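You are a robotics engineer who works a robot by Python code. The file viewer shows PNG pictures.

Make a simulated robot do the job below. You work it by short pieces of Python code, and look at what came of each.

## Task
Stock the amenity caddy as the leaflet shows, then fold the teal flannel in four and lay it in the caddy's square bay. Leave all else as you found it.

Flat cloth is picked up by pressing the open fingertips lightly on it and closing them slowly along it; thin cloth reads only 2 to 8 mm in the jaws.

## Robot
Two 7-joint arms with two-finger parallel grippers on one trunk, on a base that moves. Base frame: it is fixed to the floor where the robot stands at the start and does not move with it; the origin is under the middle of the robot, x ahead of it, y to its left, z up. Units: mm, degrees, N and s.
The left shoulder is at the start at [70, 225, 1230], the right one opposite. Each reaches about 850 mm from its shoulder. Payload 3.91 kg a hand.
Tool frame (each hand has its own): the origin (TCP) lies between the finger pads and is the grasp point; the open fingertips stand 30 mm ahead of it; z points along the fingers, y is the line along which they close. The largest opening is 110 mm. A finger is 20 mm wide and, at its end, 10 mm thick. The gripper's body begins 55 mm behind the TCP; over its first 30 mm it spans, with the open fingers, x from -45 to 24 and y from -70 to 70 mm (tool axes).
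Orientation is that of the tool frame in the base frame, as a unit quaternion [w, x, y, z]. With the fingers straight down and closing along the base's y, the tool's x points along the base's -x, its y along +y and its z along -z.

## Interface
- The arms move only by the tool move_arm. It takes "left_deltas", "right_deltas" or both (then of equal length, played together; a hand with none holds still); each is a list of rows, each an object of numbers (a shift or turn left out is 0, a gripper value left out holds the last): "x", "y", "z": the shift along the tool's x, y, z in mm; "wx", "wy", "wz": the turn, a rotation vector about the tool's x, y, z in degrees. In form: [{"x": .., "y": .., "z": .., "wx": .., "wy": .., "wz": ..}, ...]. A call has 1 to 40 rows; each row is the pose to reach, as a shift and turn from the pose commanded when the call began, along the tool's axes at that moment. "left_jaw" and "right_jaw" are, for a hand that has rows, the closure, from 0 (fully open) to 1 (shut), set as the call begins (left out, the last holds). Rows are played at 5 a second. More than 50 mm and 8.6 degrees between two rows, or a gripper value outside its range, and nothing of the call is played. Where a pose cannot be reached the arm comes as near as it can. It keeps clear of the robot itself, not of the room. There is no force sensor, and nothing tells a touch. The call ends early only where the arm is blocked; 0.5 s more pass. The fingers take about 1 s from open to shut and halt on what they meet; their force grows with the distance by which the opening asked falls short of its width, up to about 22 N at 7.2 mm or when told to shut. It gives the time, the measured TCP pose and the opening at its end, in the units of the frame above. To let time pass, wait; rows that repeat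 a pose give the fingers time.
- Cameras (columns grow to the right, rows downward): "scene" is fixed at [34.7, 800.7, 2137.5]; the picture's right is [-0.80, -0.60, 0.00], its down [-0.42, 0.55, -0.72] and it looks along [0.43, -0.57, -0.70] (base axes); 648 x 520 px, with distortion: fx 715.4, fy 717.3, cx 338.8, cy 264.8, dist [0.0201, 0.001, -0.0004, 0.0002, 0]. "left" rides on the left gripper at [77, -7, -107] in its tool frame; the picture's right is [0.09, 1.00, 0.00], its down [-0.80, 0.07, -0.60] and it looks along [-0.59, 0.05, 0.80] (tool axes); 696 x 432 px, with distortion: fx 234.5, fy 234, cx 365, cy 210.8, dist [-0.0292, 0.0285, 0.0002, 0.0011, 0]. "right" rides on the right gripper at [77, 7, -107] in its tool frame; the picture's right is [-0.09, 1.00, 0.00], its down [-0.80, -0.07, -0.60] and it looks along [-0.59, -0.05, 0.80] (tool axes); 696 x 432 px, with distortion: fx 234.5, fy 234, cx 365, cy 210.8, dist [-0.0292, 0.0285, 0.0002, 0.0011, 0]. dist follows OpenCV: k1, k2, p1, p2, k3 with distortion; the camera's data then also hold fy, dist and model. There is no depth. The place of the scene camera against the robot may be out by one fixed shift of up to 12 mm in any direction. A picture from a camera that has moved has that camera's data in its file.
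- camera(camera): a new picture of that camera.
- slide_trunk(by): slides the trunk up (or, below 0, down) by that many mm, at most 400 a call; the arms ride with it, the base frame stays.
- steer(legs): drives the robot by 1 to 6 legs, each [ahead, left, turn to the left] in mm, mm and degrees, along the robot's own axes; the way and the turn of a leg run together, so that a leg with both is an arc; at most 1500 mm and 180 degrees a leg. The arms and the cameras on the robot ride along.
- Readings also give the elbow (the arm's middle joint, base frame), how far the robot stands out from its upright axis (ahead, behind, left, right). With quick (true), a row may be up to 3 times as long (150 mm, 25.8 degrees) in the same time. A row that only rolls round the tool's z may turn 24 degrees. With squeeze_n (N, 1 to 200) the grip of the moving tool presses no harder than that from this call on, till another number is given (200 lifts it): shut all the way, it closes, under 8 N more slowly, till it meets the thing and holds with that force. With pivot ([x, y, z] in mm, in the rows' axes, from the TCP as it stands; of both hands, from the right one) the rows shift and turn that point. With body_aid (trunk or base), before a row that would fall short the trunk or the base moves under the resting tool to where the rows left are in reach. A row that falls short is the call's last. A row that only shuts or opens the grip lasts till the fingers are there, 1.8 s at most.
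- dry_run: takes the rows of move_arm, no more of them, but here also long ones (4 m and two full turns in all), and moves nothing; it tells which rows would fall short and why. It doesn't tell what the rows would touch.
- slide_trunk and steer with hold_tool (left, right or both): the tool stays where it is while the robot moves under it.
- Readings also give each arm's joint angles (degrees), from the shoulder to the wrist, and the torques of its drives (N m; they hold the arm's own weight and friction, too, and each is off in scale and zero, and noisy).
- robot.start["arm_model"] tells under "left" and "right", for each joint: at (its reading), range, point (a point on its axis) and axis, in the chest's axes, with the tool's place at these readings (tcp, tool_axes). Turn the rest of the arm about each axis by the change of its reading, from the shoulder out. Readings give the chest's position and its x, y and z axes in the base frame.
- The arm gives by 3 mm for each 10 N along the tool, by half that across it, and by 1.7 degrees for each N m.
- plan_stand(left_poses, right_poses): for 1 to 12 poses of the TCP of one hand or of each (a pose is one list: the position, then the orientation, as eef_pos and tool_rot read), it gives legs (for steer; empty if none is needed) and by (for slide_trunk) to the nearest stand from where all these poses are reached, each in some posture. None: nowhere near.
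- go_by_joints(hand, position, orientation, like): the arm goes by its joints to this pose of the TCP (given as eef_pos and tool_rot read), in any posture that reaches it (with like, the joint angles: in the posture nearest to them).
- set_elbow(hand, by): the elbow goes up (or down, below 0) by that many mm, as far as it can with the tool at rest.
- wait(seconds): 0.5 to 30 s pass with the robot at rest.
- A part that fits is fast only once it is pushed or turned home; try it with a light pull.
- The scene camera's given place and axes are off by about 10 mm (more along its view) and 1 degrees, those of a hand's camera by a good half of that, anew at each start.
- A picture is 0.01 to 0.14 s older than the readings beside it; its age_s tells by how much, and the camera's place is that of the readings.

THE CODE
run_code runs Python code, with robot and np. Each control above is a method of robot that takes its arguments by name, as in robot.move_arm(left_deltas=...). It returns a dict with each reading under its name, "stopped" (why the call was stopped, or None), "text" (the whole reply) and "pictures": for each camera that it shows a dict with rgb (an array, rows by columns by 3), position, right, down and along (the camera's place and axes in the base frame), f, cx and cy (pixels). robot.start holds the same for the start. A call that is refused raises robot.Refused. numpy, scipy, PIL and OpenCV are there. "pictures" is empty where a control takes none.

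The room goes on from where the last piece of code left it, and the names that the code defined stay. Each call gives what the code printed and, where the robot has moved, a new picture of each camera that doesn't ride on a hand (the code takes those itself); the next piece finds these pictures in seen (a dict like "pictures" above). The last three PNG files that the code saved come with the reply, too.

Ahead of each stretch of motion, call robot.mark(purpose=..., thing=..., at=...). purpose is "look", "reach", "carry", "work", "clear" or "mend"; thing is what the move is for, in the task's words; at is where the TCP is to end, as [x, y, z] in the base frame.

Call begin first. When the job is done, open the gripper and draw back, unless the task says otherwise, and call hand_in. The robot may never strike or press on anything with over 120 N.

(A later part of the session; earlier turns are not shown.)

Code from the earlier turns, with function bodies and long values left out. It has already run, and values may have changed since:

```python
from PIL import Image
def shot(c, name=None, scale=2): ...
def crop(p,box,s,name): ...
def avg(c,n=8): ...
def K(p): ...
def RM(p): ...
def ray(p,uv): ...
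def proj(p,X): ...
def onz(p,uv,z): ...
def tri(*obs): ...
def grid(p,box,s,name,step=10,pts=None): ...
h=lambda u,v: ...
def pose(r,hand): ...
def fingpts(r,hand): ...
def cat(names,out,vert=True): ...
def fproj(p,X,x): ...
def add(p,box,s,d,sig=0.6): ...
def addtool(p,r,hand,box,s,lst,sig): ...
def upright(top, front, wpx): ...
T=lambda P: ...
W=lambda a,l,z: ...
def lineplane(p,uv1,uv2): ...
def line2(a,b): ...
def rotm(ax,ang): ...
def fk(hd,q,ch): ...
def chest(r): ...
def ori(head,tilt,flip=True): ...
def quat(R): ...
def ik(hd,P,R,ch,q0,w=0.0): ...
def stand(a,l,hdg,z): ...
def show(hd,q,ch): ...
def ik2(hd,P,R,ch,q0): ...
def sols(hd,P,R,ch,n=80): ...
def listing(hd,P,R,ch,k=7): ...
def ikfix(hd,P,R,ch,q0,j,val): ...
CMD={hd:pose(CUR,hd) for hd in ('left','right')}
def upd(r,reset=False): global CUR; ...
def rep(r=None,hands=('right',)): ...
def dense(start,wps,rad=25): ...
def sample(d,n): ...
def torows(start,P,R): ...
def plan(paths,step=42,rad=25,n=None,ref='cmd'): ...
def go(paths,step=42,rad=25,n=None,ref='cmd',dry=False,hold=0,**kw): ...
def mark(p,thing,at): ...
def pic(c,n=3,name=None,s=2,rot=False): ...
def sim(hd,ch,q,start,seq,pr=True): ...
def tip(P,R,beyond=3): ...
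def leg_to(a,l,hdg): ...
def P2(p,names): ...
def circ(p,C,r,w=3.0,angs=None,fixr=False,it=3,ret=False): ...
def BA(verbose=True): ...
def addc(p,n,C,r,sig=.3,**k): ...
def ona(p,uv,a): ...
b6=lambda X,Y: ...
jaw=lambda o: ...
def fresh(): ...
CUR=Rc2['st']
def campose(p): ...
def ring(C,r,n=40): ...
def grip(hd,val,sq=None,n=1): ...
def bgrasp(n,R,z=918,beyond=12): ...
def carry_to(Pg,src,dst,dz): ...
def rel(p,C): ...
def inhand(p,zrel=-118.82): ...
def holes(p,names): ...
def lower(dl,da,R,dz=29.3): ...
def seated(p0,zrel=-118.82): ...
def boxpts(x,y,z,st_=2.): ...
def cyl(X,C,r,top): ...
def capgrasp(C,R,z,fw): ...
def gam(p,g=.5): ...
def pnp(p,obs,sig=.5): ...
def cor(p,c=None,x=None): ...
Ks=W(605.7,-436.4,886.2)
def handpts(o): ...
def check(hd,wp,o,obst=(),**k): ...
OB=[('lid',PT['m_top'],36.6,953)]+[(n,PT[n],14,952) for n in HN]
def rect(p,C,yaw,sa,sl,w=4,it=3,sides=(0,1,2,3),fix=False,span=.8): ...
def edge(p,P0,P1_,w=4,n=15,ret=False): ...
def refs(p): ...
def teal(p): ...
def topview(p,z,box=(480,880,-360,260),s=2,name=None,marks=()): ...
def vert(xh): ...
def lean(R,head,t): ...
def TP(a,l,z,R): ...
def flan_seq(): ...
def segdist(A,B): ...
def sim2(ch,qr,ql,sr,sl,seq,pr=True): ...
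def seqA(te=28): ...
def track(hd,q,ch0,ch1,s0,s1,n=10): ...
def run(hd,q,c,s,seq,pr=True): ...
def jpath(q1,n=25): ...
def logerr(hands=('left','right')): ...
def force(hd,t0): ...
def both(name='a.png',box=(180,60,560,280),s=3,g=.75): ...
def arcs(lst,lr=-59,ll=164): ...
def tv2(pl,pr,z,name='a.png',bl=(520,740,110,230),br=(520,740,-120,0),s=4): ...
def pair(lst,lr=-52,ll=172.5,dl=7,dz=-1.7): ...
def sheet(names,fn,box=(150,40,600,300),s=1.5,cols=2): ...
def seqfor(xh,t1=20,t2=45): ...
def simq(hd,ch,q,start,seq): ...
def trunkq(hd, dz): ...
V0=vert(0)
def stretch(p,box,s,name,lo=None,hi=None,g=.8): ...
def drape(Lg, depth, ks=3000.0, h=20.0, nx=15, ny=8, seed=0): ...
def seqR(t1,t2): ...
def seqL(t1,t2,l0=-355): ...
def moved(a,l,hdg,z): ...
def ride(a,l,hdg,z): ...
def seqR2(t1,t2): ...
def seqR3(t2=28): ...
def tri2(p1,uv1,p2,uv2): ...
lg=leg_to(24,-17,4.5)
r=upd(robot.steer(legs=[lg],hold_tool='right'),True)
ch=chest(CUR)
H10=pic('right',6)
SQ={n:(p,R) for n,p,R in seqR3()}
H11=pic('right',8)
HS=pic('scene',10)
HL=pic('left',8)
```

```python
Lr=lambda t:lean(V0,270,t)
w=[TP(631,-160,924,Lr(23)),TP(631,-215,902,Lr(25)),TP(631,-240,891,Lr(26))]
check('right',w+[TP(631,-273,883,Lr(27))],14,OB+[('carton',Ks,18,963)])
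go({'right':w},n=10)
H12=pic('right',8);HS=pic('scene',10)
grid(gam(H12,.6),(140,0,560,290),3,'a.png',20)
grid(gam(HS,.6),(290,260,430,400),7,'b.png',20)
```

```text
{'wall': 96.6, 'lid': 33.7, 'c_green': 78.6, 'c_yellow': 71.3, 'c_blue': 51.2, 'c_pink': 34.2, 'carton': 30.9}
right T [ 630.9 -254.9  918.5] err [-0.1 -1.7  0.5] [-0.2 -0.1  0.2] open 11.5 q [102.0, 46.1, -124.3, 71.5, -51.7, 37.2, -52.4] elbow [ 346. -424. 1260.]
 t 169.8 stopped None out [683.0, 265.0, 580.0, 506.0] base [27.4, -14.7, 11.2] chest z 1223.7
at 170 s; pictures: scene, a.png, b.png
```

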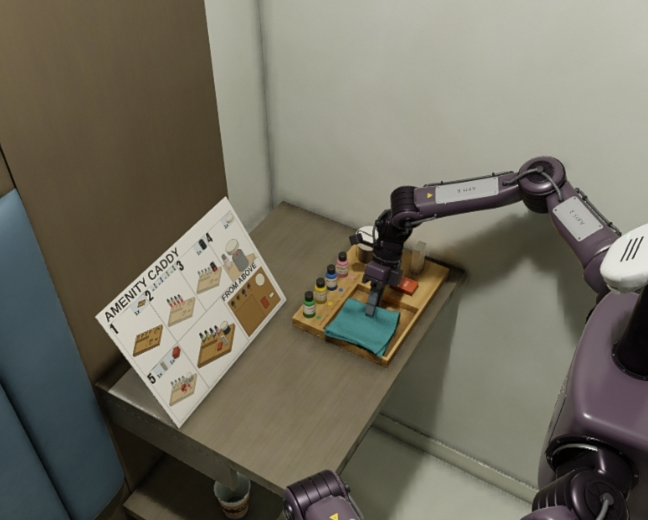

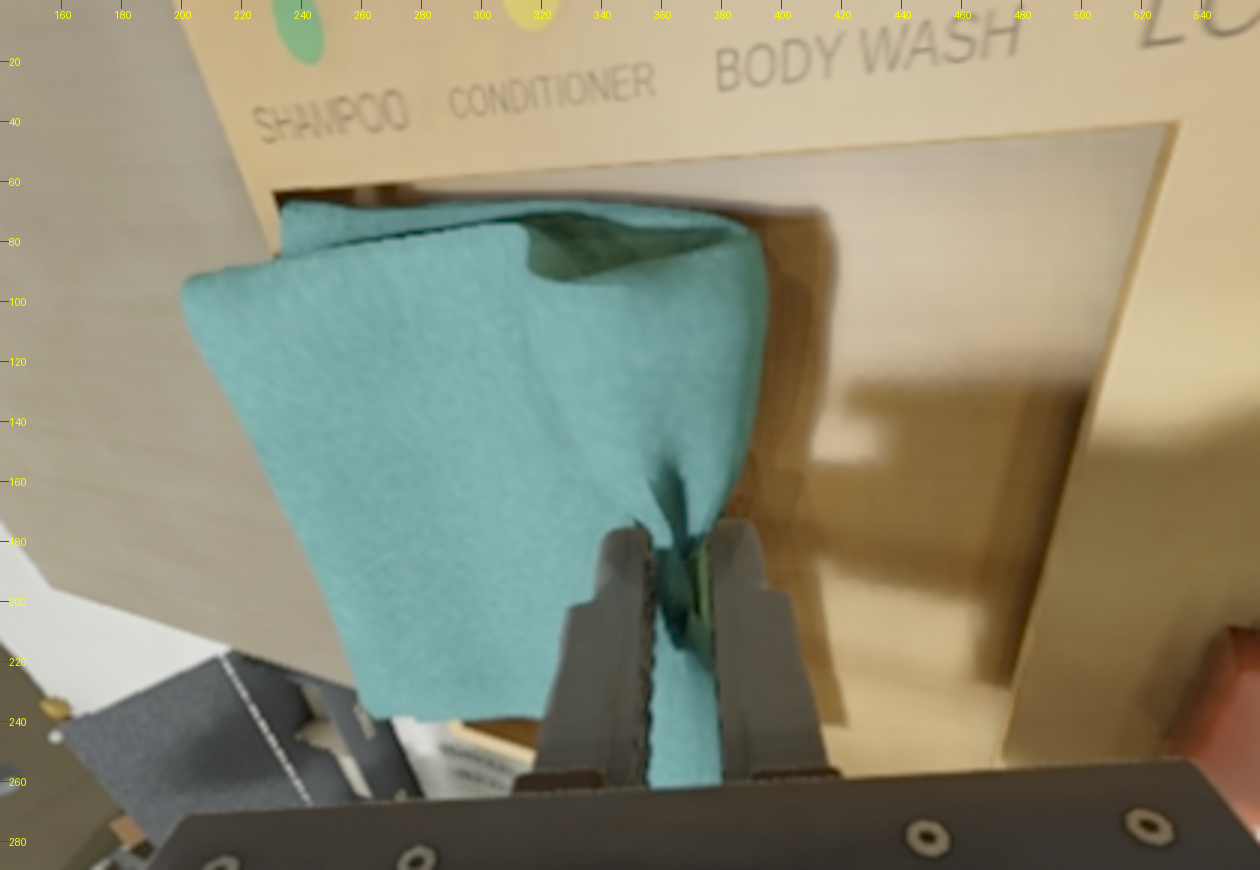

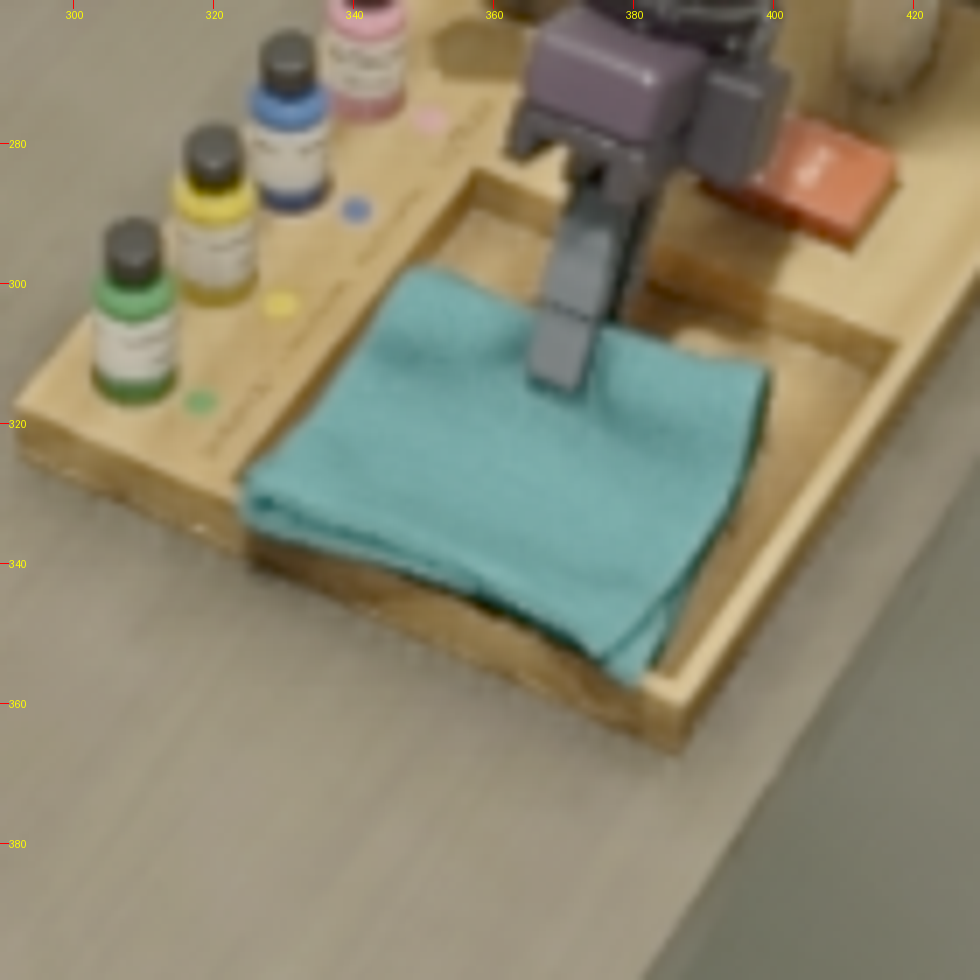

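```python
c=cor(H12)
for nm,uv,z in [('top far',(201,93),895),('low far',(233,68),880),('top near',(261,238),890),('hood',(394,90),900),('bay far-left',(231,63),886.2),('bay far-right',(532,40),886.2)]:
    print(nm,T(onz(c,uv,z)).round(1))
w=[TP(629.5,-255,885,Lr(26)),TP(629,-270,884,Lr(26))]
print(simq('right',chest(CUR),np.array(CUR['right_joint angles']),CMD['right'],[('e',*w[-1])])[0])
go({'right':w},n=4)
H13=pic('right',8);HS=pic('scene',10)
grid(gam(H13,.6),(140,0,560,290),3,'a.png',20)
grid(gam(HS,.6),(290,260,430,400),7,'b.png',20)
```

```text
top far [ 689.8 -114.3  895. ]
low far [ 703.  -138.3  880. ]
top near [534.5 -96.  890. ]
hood [ 692.6 -264.5  900. ]
bay far-left [ 706.3 -146.1  886.2]
bay far-right [ 706.6 -313.7  886.2]
e:e0,m21,l-425
right T [ 627.9 -285.   910.6] err [-1.1 -1.9 -0.4] [-0.2 -0.1  0.2] open 11.5 q [101.6, 47.6, -126.1, 69.1, -51.7, 39.2, -56.1] elbow [ 339. -430. 1255.]
 t 171.7 stopped None out [679.0, 265.0, 580.0, 512.0] base [27.4, -14.7, 11.2] chest z 1223.8
at 172 s; pictures: scene, a.png, b.png
```

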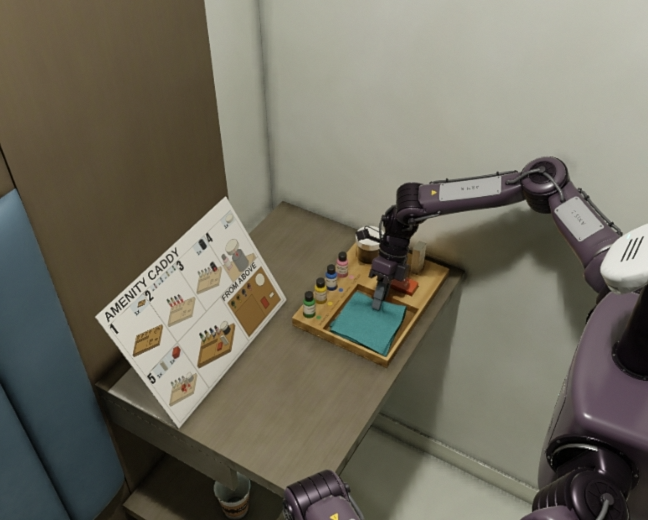

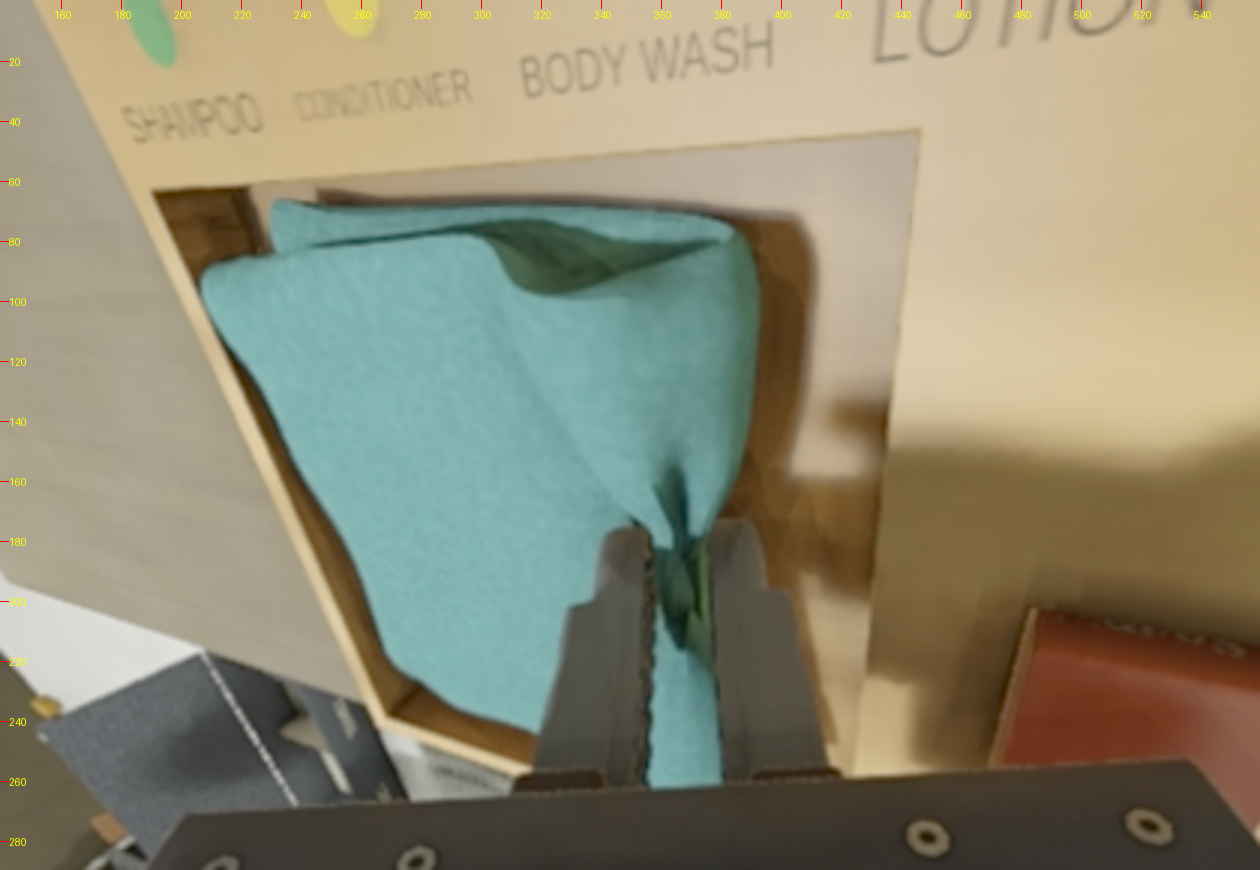

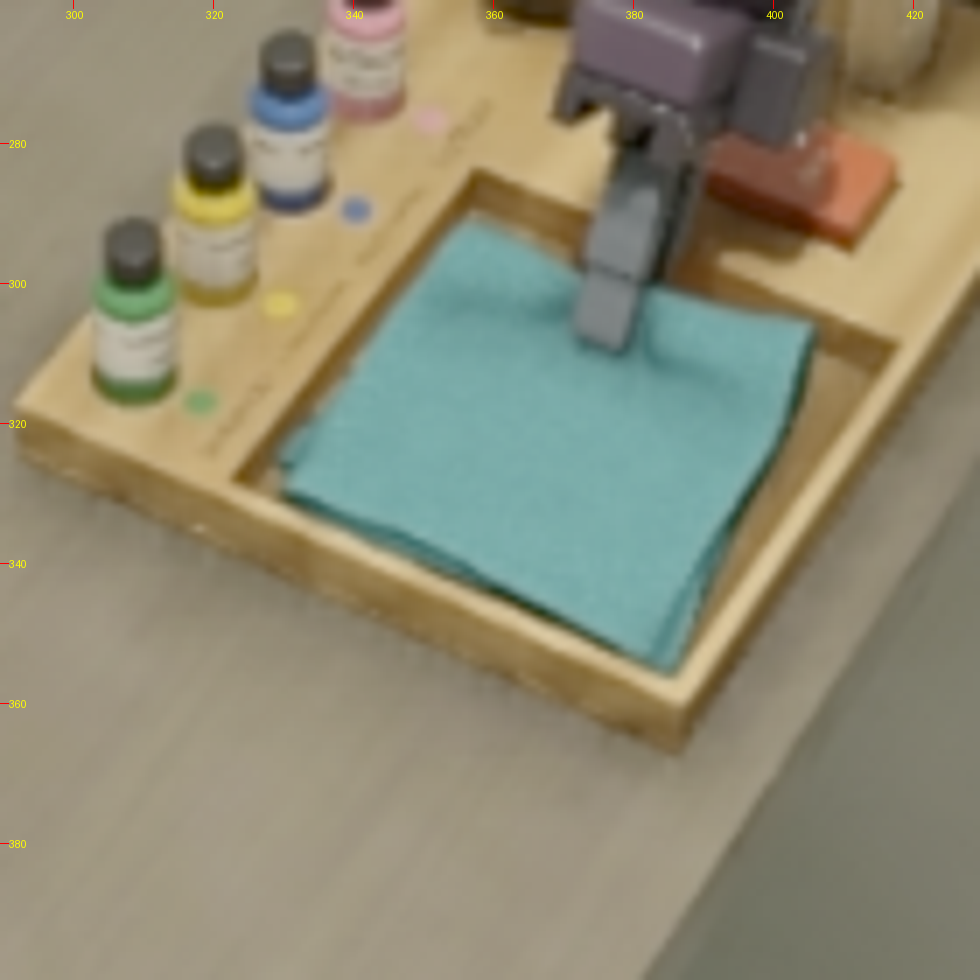

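```python
w=[TP(629,-290,920,Lr(24)),TP(629,-292,945,Lr(18))]
check('right',w,30,OB+[('carton',Ks,18,963)])
print(simq('right',chest(CUR),np.array(CUR['right_joint angles']),CMD['right'],[('e',*w[0]),('f',*w[1])])[0])
mark('clear','teal flannel',w[-1][0])
grip('right',jaw(30),200)
H14=pic('right',6)
go({'right':w},n=6)
H15=pic('right',8);HS=pic('scene',10)
grid(gam(H14,.6),(140,0,560,290),2,'c.png',20)
grid(gam(H15,.6),(140,0,560,290),3,'a.png',20)
grid(gam(HS,.6),(290,260,430,400),7,'b.png',20)
```

```text
{'wall': 91.4, 'lid': 38.7, 'c_green': 122.0, 'c_yellow': 91.9, 'c_blue': 59.3, 'c_pink': 37.5, 'carton': 29.6}
e:e0,m19,l-428 f:e0,m17,l-428
right T [ 627.8 -284.6  910.8] err [-1.2 -1.5 -0.2] [-0.2 -0.1  0.2] open 30.6 q [101.6, 47.6, -126.1, 69.1, -51.8, 39.2, -56.0] elbow [ 339. -430. 1255.]
 t 176.8 stopped None out [679.0, 265.0, 580.0, 512.0] base [27.4, -14.7, 11.2] chest z 1223.8
right T [ 630.1 -302.5  972.9] err [ 1.1 -1.3 -0.6] [ 0.2 -0.   0. ] open 30.6 q [109.8, 47.0, -125.2, 70.2, -65.2, 35.4, -59.4] elbow [ 334. -428. 1290.]
 t 178.5 stopped None out [680.0, 265.0, 580.0, 510.0] base [27.4, -14.7, 11.2] chest z 1224.9
at 178 s; pictures: scene, c.png, a.png, b.png
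```

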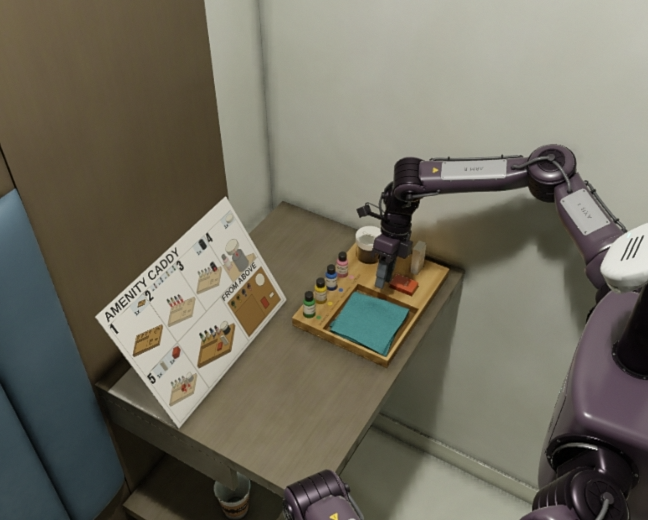

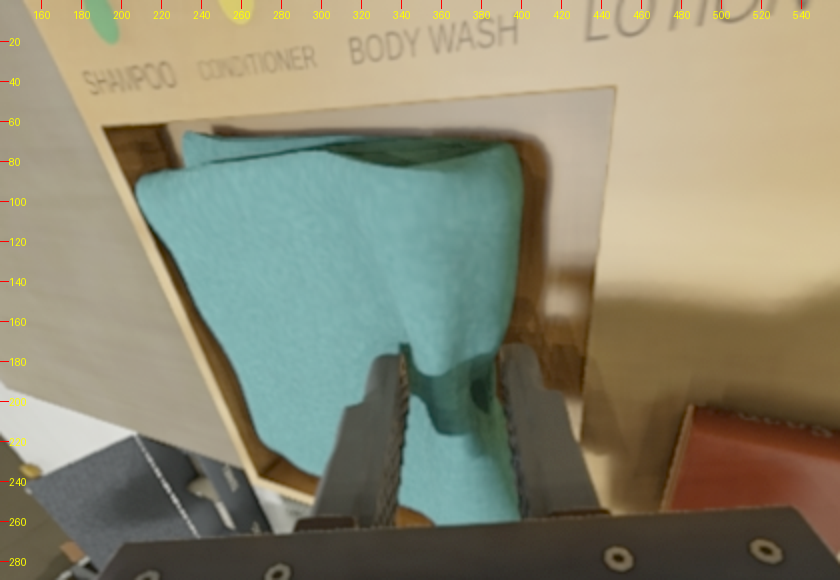

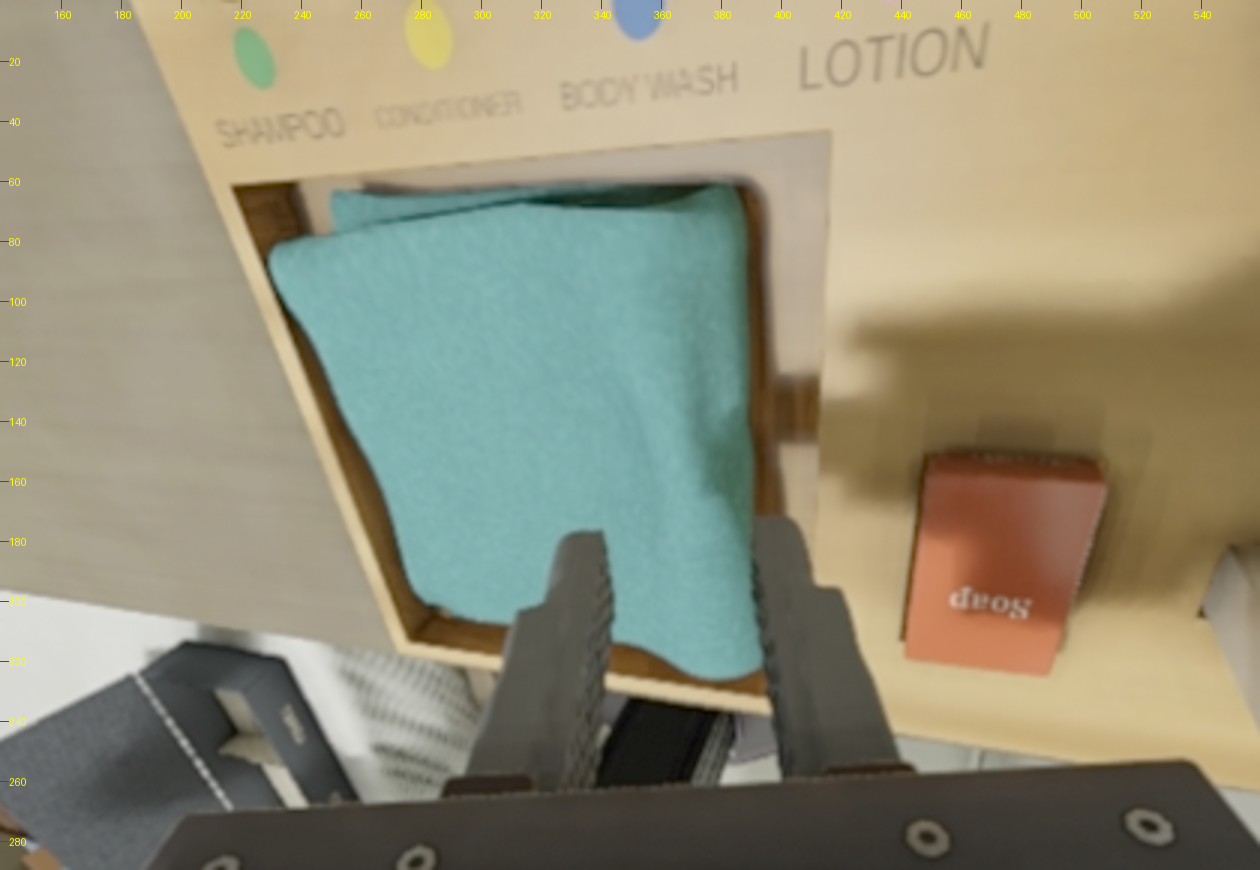

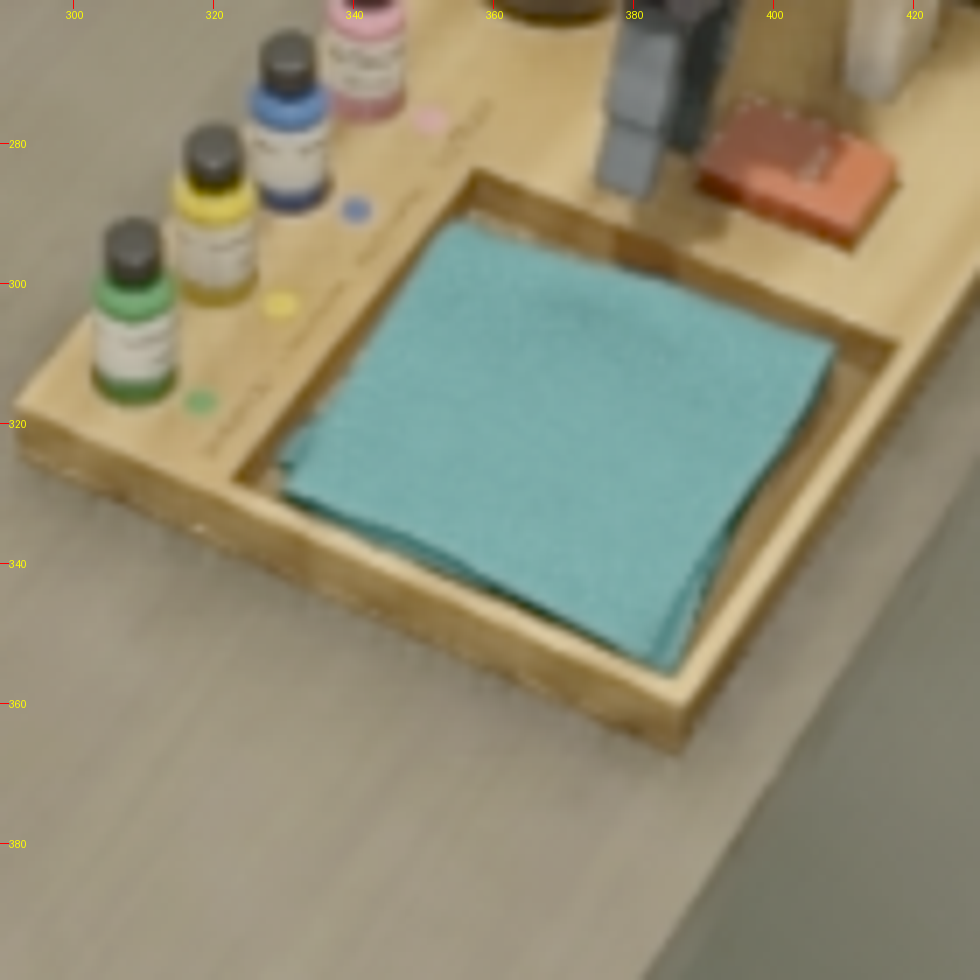

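```python
def ray(p,uv):
    c=cor(p);o=np.array(c['position'],float);d=onz(c,uv,800.)-o;return o,d/np.linalg.norm(d)
def tri2(*obs):
    A=np.zeros((3,3));b=np.zeros(3);rs=[ray(*o) for o in obs]
    for o,d in rs: M=np.eye(3)-np.outer(d,d);A+=M;b+=M@o
    X=np.linalg.solve(A,b);return T(X).round(1),[round(float(np.linalg.norm(np.cross(X-o,d))),1) for o,d in rs]
print('bay far-right',tri2((HS,(357.5,284)),(H15,(416,43))))
print('bay far-left',tri2((HS,(322.3,327.8)),(H15,(217,62))))
print('spine near',tri2((HS,(408,309)),(H15,(384,225))))
print('spine far',tri2((HS,(355.5,291.5)),(H15,(381,65))))
print('top far',tri2((HS,(330,329.5)),(H15,(230,84))))
print('low far',tri2((HS,(329.5,325.5)),(H15,(250,64))))
print('top near',tri2((HS,(382,353)),(H15,(280,200))))
topview(gam(H15,.7),884,(510,740,-400,-110),4,'a.png')
topview(gam(HS,.7),884,(510,740,-400,-110),4,'b.png')
```

```text
Traceback (most recent call last):
  File "code115", line 2, in ray
    c=cor(p);o=np.array(c['position'],float);d=onz(c,uv,800.)-o;return o,d/np.linalg.norm(d)
  File "code48", line 10, in cor
    return p if p.get('cam')=='none' else _cor(p,c,x)
                                          ~~~~^^^^^^^
  File "code5", line 5, in cor
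    R=RM(p); q=dict(p); R2=Rot.from_rotvec(np.radians(x[3:])).as_matrix()@R
  File "code3", line 7, in RM
    u,s,vt=np.linalg.svd(M); return u@vt
           ~~~~~~~~~~~~~^^^
RecursionError: maximum recursion depth exceeded
at 178 s; pictures: none, as the robot has not moved
```

```python
import linecache,re
src=None
for k,v in linecache.cache.items():
    if k.startswith('code') and k!='code115' and len(v)>2:
        s=''.join(v[2]);m=re.search(r'^def ray\(.*?(?=^\S)',s+'\nx',re.S|re.M)
        if m and 'onz(c,uv,800' not in m.group(0): src=m.group(0)
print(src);exec(src,globals())
def sight(p,uv):
    c=cor(p);o=np.array(c['position'],float);d=onz(c,uv,800.)-o;return o,d/np.linalg.norm(d)
def tri2(*obs):
    A=np.zeros((3,3));b=np.zeros(3);rs=[sight(*o) for o in obs]
    for o,d in rs: M=np.eye(3)-np.outer(d,d);A+=M;b+=M@o
    X=np.linalg.solve(A,b);return T(X).round(1),[round(float(np.linalg.norm(np.cross(X-o,d))),1) for o,d in rs]
print('bay far-right',tri2((HS,(357.5,284)),(H15,(416,43))))
print('bay far-left',tri2((HS,(322.3,327.8)),(H15,(217,62))))
print('spine near',tri2((HS,(408,309)),(H15,(384,225))))
print('spine far',tri2((HS,(355.5,291.5)),(H15,(381,65))))
print('top far',tri2((HS,(330,329.5)),(H15,(230,84))))
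print('low far',tri2((HS,(329.5,325.5)),(H15,(250,64))))
print('top near',tri2((HS,(382,353)),(H15,(280,200))))
topview(gam(H15,.7),884,(510,740,-400,-110),4,'a.png')
topview(gam(HS,.7),884,(510,740,-400,-110),4,'b.png')
```

```text
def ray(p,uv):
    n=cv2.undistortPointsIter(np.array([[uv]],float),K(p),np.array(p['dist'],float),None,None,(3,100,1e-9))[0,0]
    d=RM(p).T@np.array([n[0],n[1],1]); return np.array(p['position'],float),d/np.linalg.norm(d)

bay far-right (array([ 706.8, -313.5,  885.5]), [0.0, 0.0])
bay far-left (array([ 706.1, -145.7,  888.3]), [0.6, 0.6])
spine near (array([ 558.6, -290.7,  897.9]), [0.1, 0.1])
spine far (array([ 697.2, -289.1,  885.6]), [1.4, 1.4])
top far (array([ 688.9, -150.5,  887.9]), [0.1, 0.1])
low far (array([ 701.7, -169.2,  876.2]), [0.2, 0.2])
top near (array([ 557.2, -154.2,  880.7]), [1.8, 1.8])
at 178 s; pictures: a.png, b.png
```

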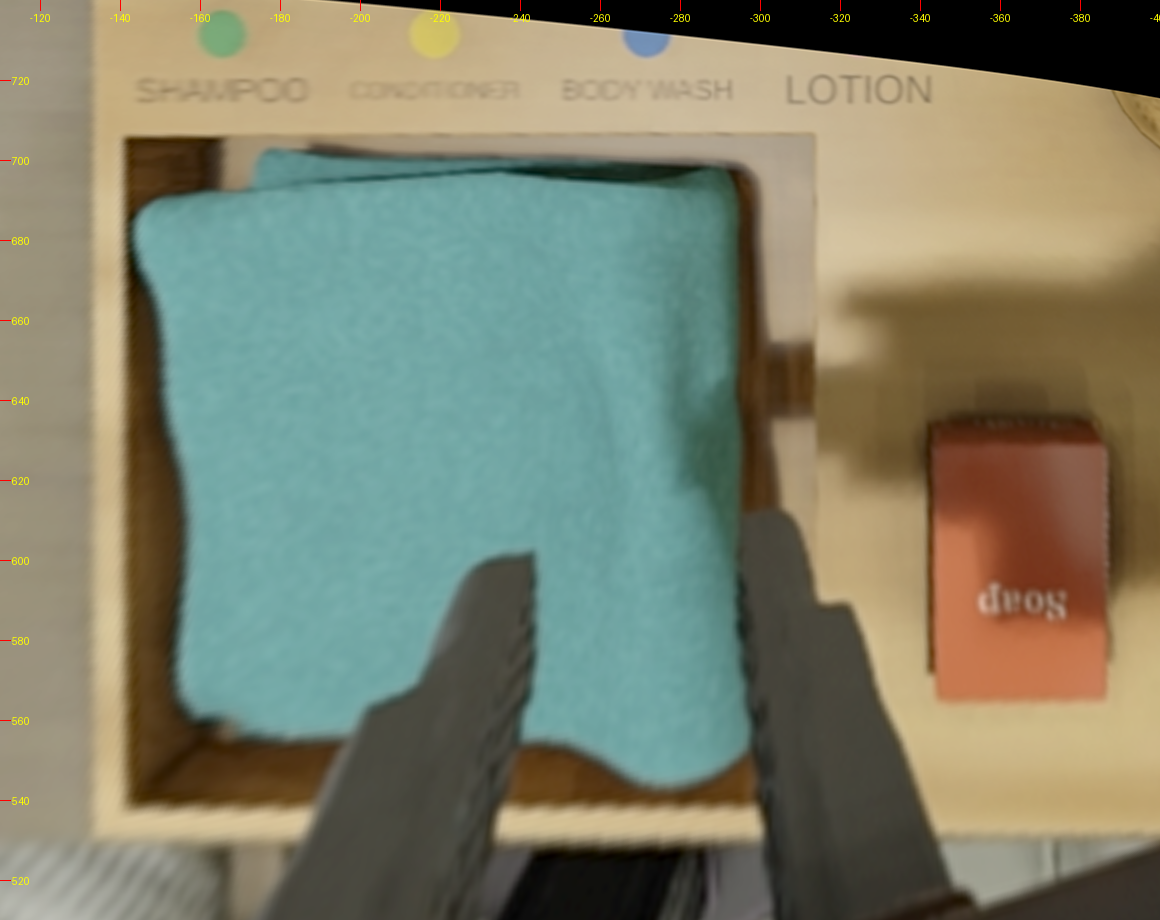

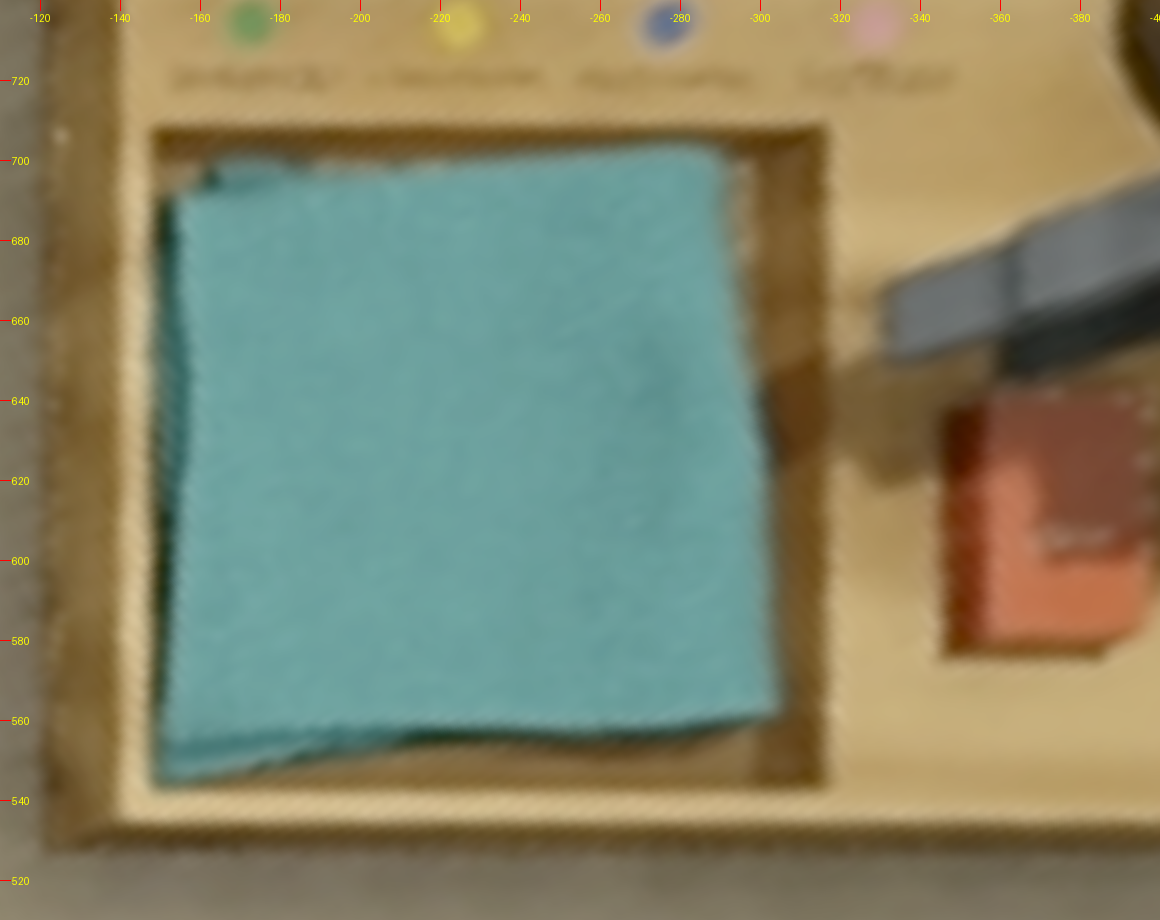

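```python
Rb_=ori(0,38)
w=[TP(590,-270,975,lean(ori(0,10),270,8)),TP(455,-215,965,Rb_)]
check('right',w,110,OB+[('carton',Ks,18,963)])
sim('right',chest(CUR),np.array(CUR['right_joint angles']),CMD['right'],[('e',*w[0]),('f',*w[1])])
go({'right':w},dry=True);
```

```text
{'wall': 109.1, 'lid': 69.4, 'c_green': 121.4, 'c_yellow': 108.0, 'c_blue': 112.5, 'c_pink': 107.1, 'carton': 42.9}
e        e 0 minl -462 q [ 118.   56. -122.   96.  -67.   13.  -44.] marg 17 elbow [ 297. -462. 1303.] w5 [ 527. -298. 1260.] w6 [ 552. -300. 1190.]
f        e 11 minl -506 q [ 79.  69. -82. 143. -83. -40. -15.] marg 1 elbow [ 257. -500. 1205.] w5 [ 335. -225. 1211.] w6 [ 333. -213. 1138.]
8 rows: right hand would fall short: row 7, 8 (row 7: joint 4 at its end (1 is at the shoulder); short by 4.0 mm and 1.0 degrees; the last pose is in reach with the trunk moved by 50.0 mm; with body_aid the robot looks for a place from which the rows are in reach)
at 178 s; pictures: scene
```

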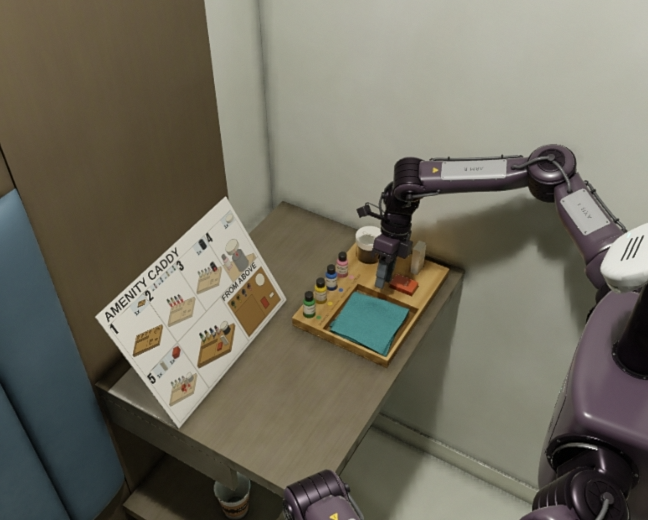

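```python
for w in [[TP(615,-215,978,ori(0,3)),TP(520,-60,985,ori(-20,22))],
          [TP(615,-205,978,ori(0,3)),TP(500,-40,985,ori(-25,25))],
          [TP(615,-205,978,ori(0,3)),TP(505,-70,990,ori(-10,18))]]:
    sim('right',chest(CUR),np.array(CUR['right_joint angles']),CMD['right'],[('e',*w[0]),('f',*w[1])])
    check('right',w,110,OB+[('carton',Ks,18,963)])
    go({'right':w},dry=True)
```

```text
e        e 0 minl -424 q [ 115.   34. -123.   81.  -73.   21.  -41.] marg 11 elbow [ 362. -373. 1324.] w5 [ 580. -198. 1267.] w6 [ 603. -215. 1198.]
f        e 0 minl -377 q [ 115.   18. -111.  108.  -79.   -2.   22.] marg 5 elbow [ 383. -293. 1343.] w5 [ 418.  -22. 1259.] w6 [ 443.  -32. 1189.]
{'wall': 111.2, 'lid': 69.3, 'c_green': 115.9, 'c_yellow': 107.2, 'c_blue': 112.2, 'c_pink': 106.5, 'carton': 44.5}
9 rows: every row is in reach
e        e 0 minl -423 q [ 115.   33. -122.   81.  -73.   21.  -40.] marg 11 elbow [ 365. -367. 1325.] w5 [ 579. -188. 1267.] w6 [ 603. -205. 1198.]
f        e 0 minl -371 q [ 115.   11. -110.  108.  -83.   -2.   34.] marg 1 elbow [ 387. -258. 1345.] w5 [ 389.   13. 1253.] w6 [ 416.   -1. 1184.]
{'wall': 111.7, 'lid': 69.6, 'c_green': 115.1, 'c_yellow': 107.2, 'c_blue': 112.4, 'c_pink': 106.5, 'carton': 45.0}
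10 rows: every row is in reach
e        e 0 minl -423 q [ 115.   33. -122.   81.  -73.   21.  -40.] marg 11 elbow [ 365. -367. 1325.] w5 [ 579. -188. 1267.] w6 [ 603. -205. 1198.]
f        e 0 minl -375 q [ 117.   25. -110.  113.  -76.    1.   11.] marg 8 elbow [ 373. -327. 1345.] w5 [ 414.  -54. 1270.] w6 [ 438.  -58. 1199.]
{'wall': 111.3, 'lid': 69.4, 'c_green': 115.1, 'c_yellow': 107.1, 'c_blue': 112.2, 'c_pink': 106.4, 'carton': 44.7}
9 rows: every row is in reach
at 178 s; pictures: scene
```

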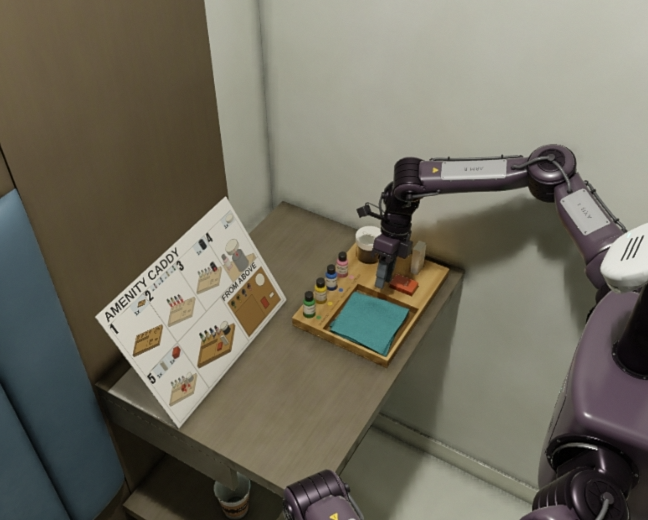

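```python
w=[TP(615,-210,975,ori(0,3)),TP(540,-110,972,ori(-6,14)),TP(445,-60,955,ori(-15,28))]
q_=sim('right',chest(CUR),np.array(CUR['right_joint angles']),CMD['right'],[('e',*w[0]),('f',*w[1]),('g',*w[2])])
s_,_=simq('right',chest(CUR),np.array(CUR['right_joint angles']),CMD['right'],[('e',*w[0]),('f',*w[1]),('g',*w[2])])
d_=go({'right':w},dry=True)
ok='every row is in reach' in d_['text'] and min(int(x) for x in re.findall(r',l(-?\d+)',s_))>=-428
print(ok)
if ok:
    mark('clear','teal flannel',w[-1][0])
    go({'right':w,'left':[CMD['left']]},right_jaw=0.,left_jaw=0.)
    H16=pic('right',10);HS=pic('scene',12)
    grid(gam(H16,.7),(330,0,696,230),3,'a.png',20)
    grid(gam(HS,.7),(280,210,460,380),6,'b.png',20)
```

```text
e        e 0 minl -424 q [ 114.   34. -122.   81.  -73.   21.  -40.] marg 11 elbow [ 364. -370. 1323.] w5 [ 580. -193. 1264.] w6 [ 603. -210. 1195.]
f        e 0 minl -378 q [ 115.   32. -115.  107.  -72.    3.   -6.] marg 12 elbow [ 366. -360. 1330.] w5 [ 465. -102. 1257.] w6 [ 487. -105. 1185.]
g        e 0 minl -359 q [ 114.   14. -112.  125.  -82.  -12.   39.] marg 2 elbow [ 389. -270. 1338.] w5 [ 324.  -18. 1220.] w6 [ 345.  -33. 1149.]
11 rows: every row is in reach
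True
right T [431.1 -55.  983.4] err [-0.3  1.3  1.9] [-0.1 -0.2  0. ] open 110.4 q [123.2, 9.8, -118.5, 127.5, -72.3, -7.5, 42.1] elbow [ 371. -252. 1381.]
left T [415.  279.6 952.6] err [-0.9 -2.5 -0.3] [ 0.1  0.1 -0. ] open 109.8 q [111.6, 72.6, -120.5, 111.7, -66.0, 24.2, 31.2] elbow [ 157.  500. 1255.]
 t 181.3 stopped None out [487.0, 265.0, 581.0, 335.0] base [27.4, -14.7, 11.2] chest z 1225.7
at 181 s; pictures: scene, a.png, b.png
```

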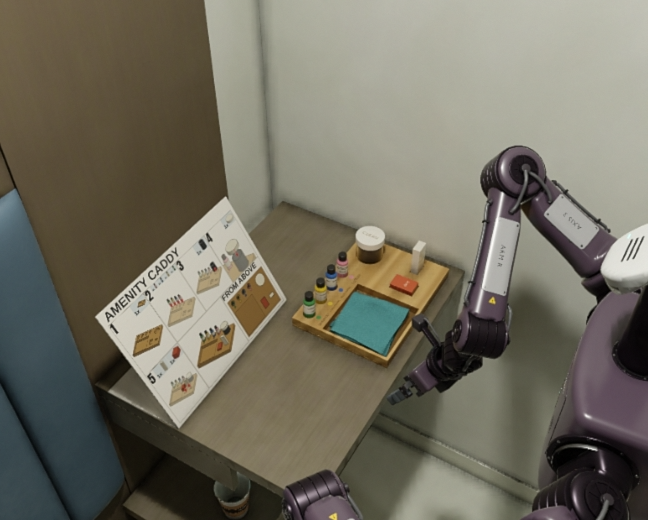

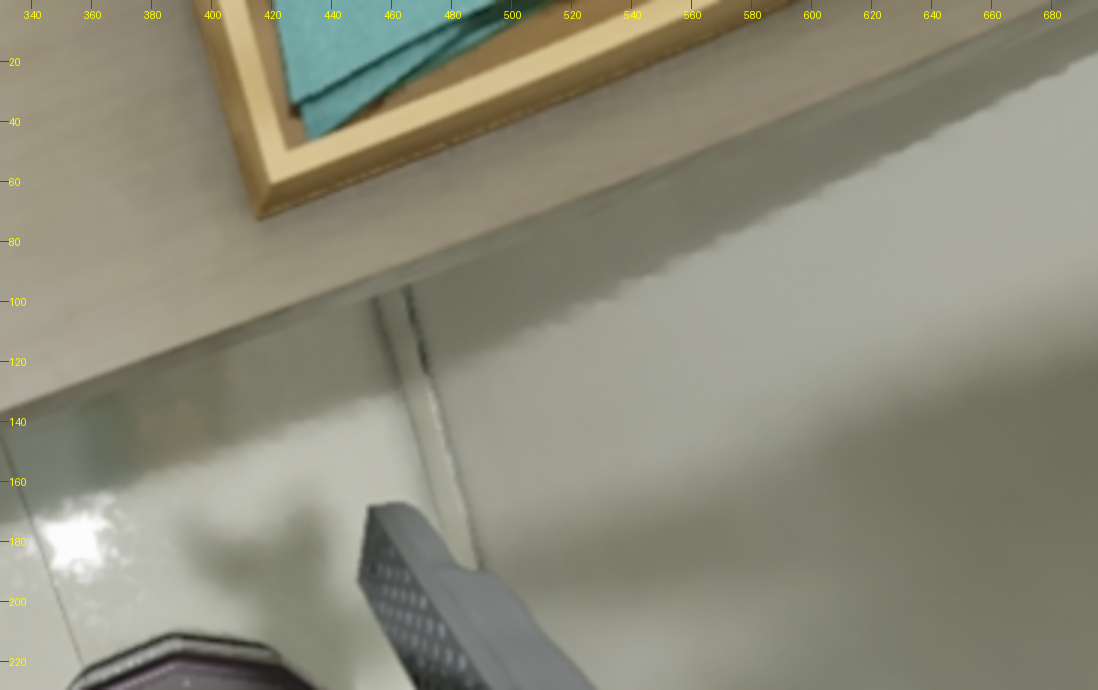

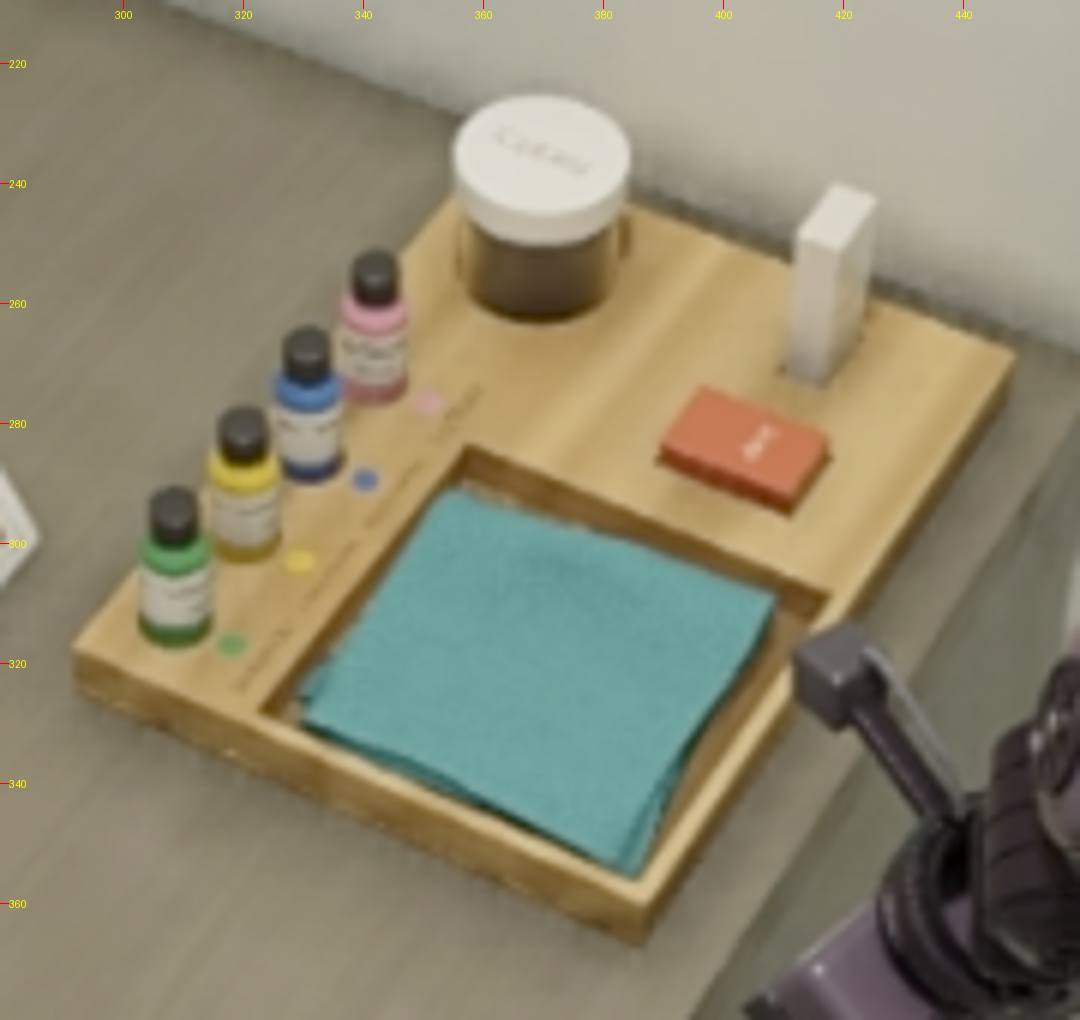

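```python
grid(gam(H16,.6),(400,0,540,70),8,'a.png',10)
A0=Image.fromarray(gam(robot.start['pictures']['scene'],.75)['rgb']).crop((60,160,520,520));A1=Image.fromarray(gam(HS,.75)['rgb']).crop((60,160,520,520))
o=Image.new('RGB',(920,360));o.paste(A0,(0,0));o.paste(A1,(460,0));o.resize((1610,630),Image.BICUBIC).save('b.png')
topview(gam(H16,.6),870,(520,620,-330,-120),5,'c.png')
```

```text
at 181 s; pictures: a.png, b.png, c.png
```

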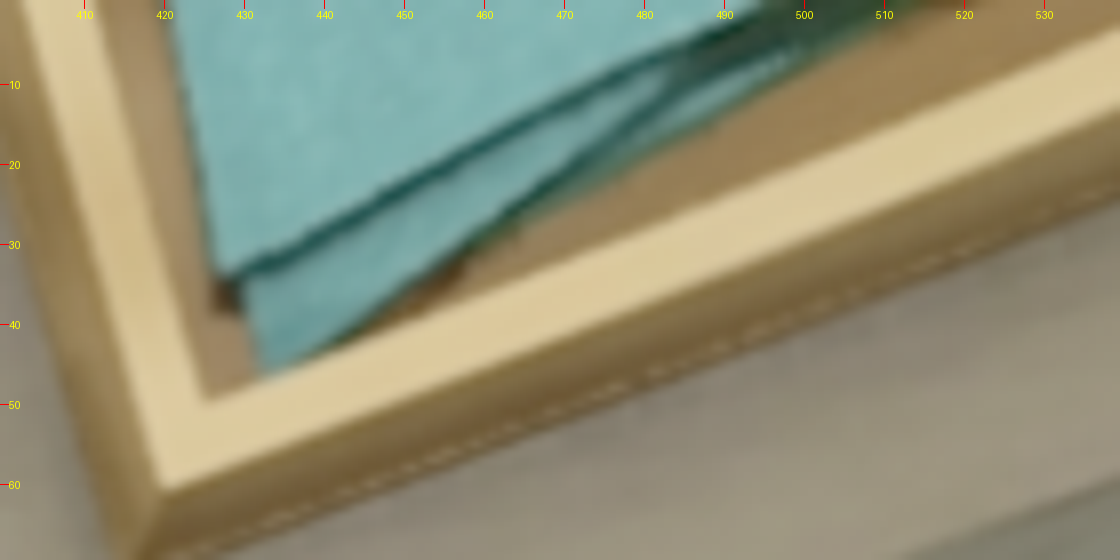

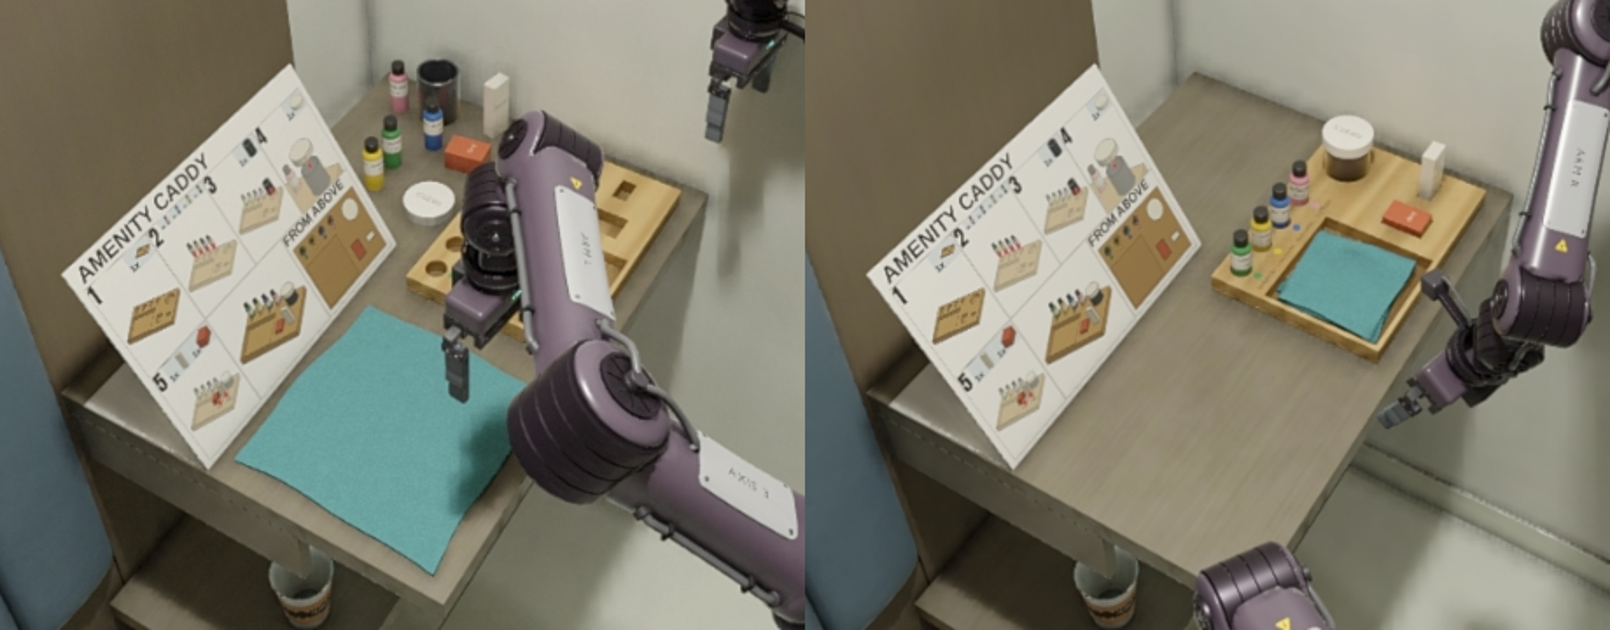

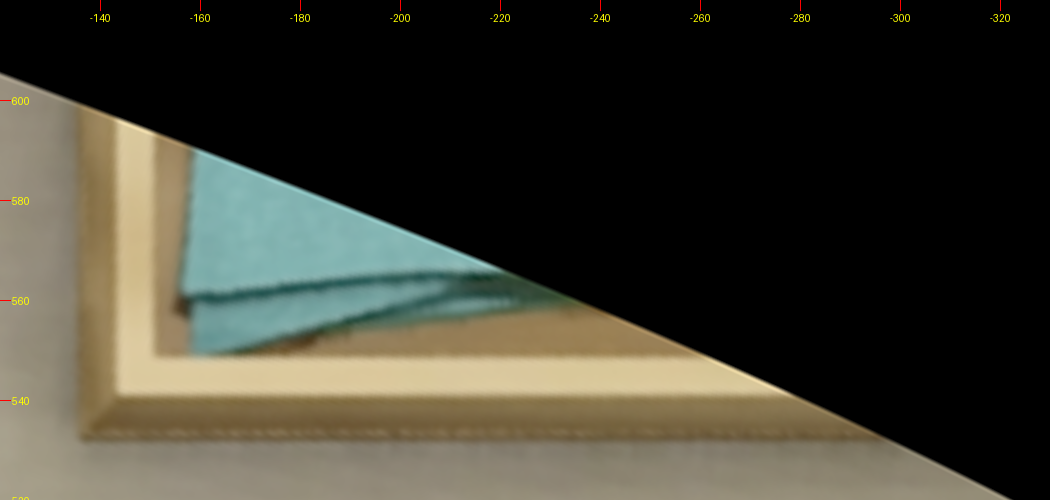

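Request:
hand_in()

```text
Handed in.
```

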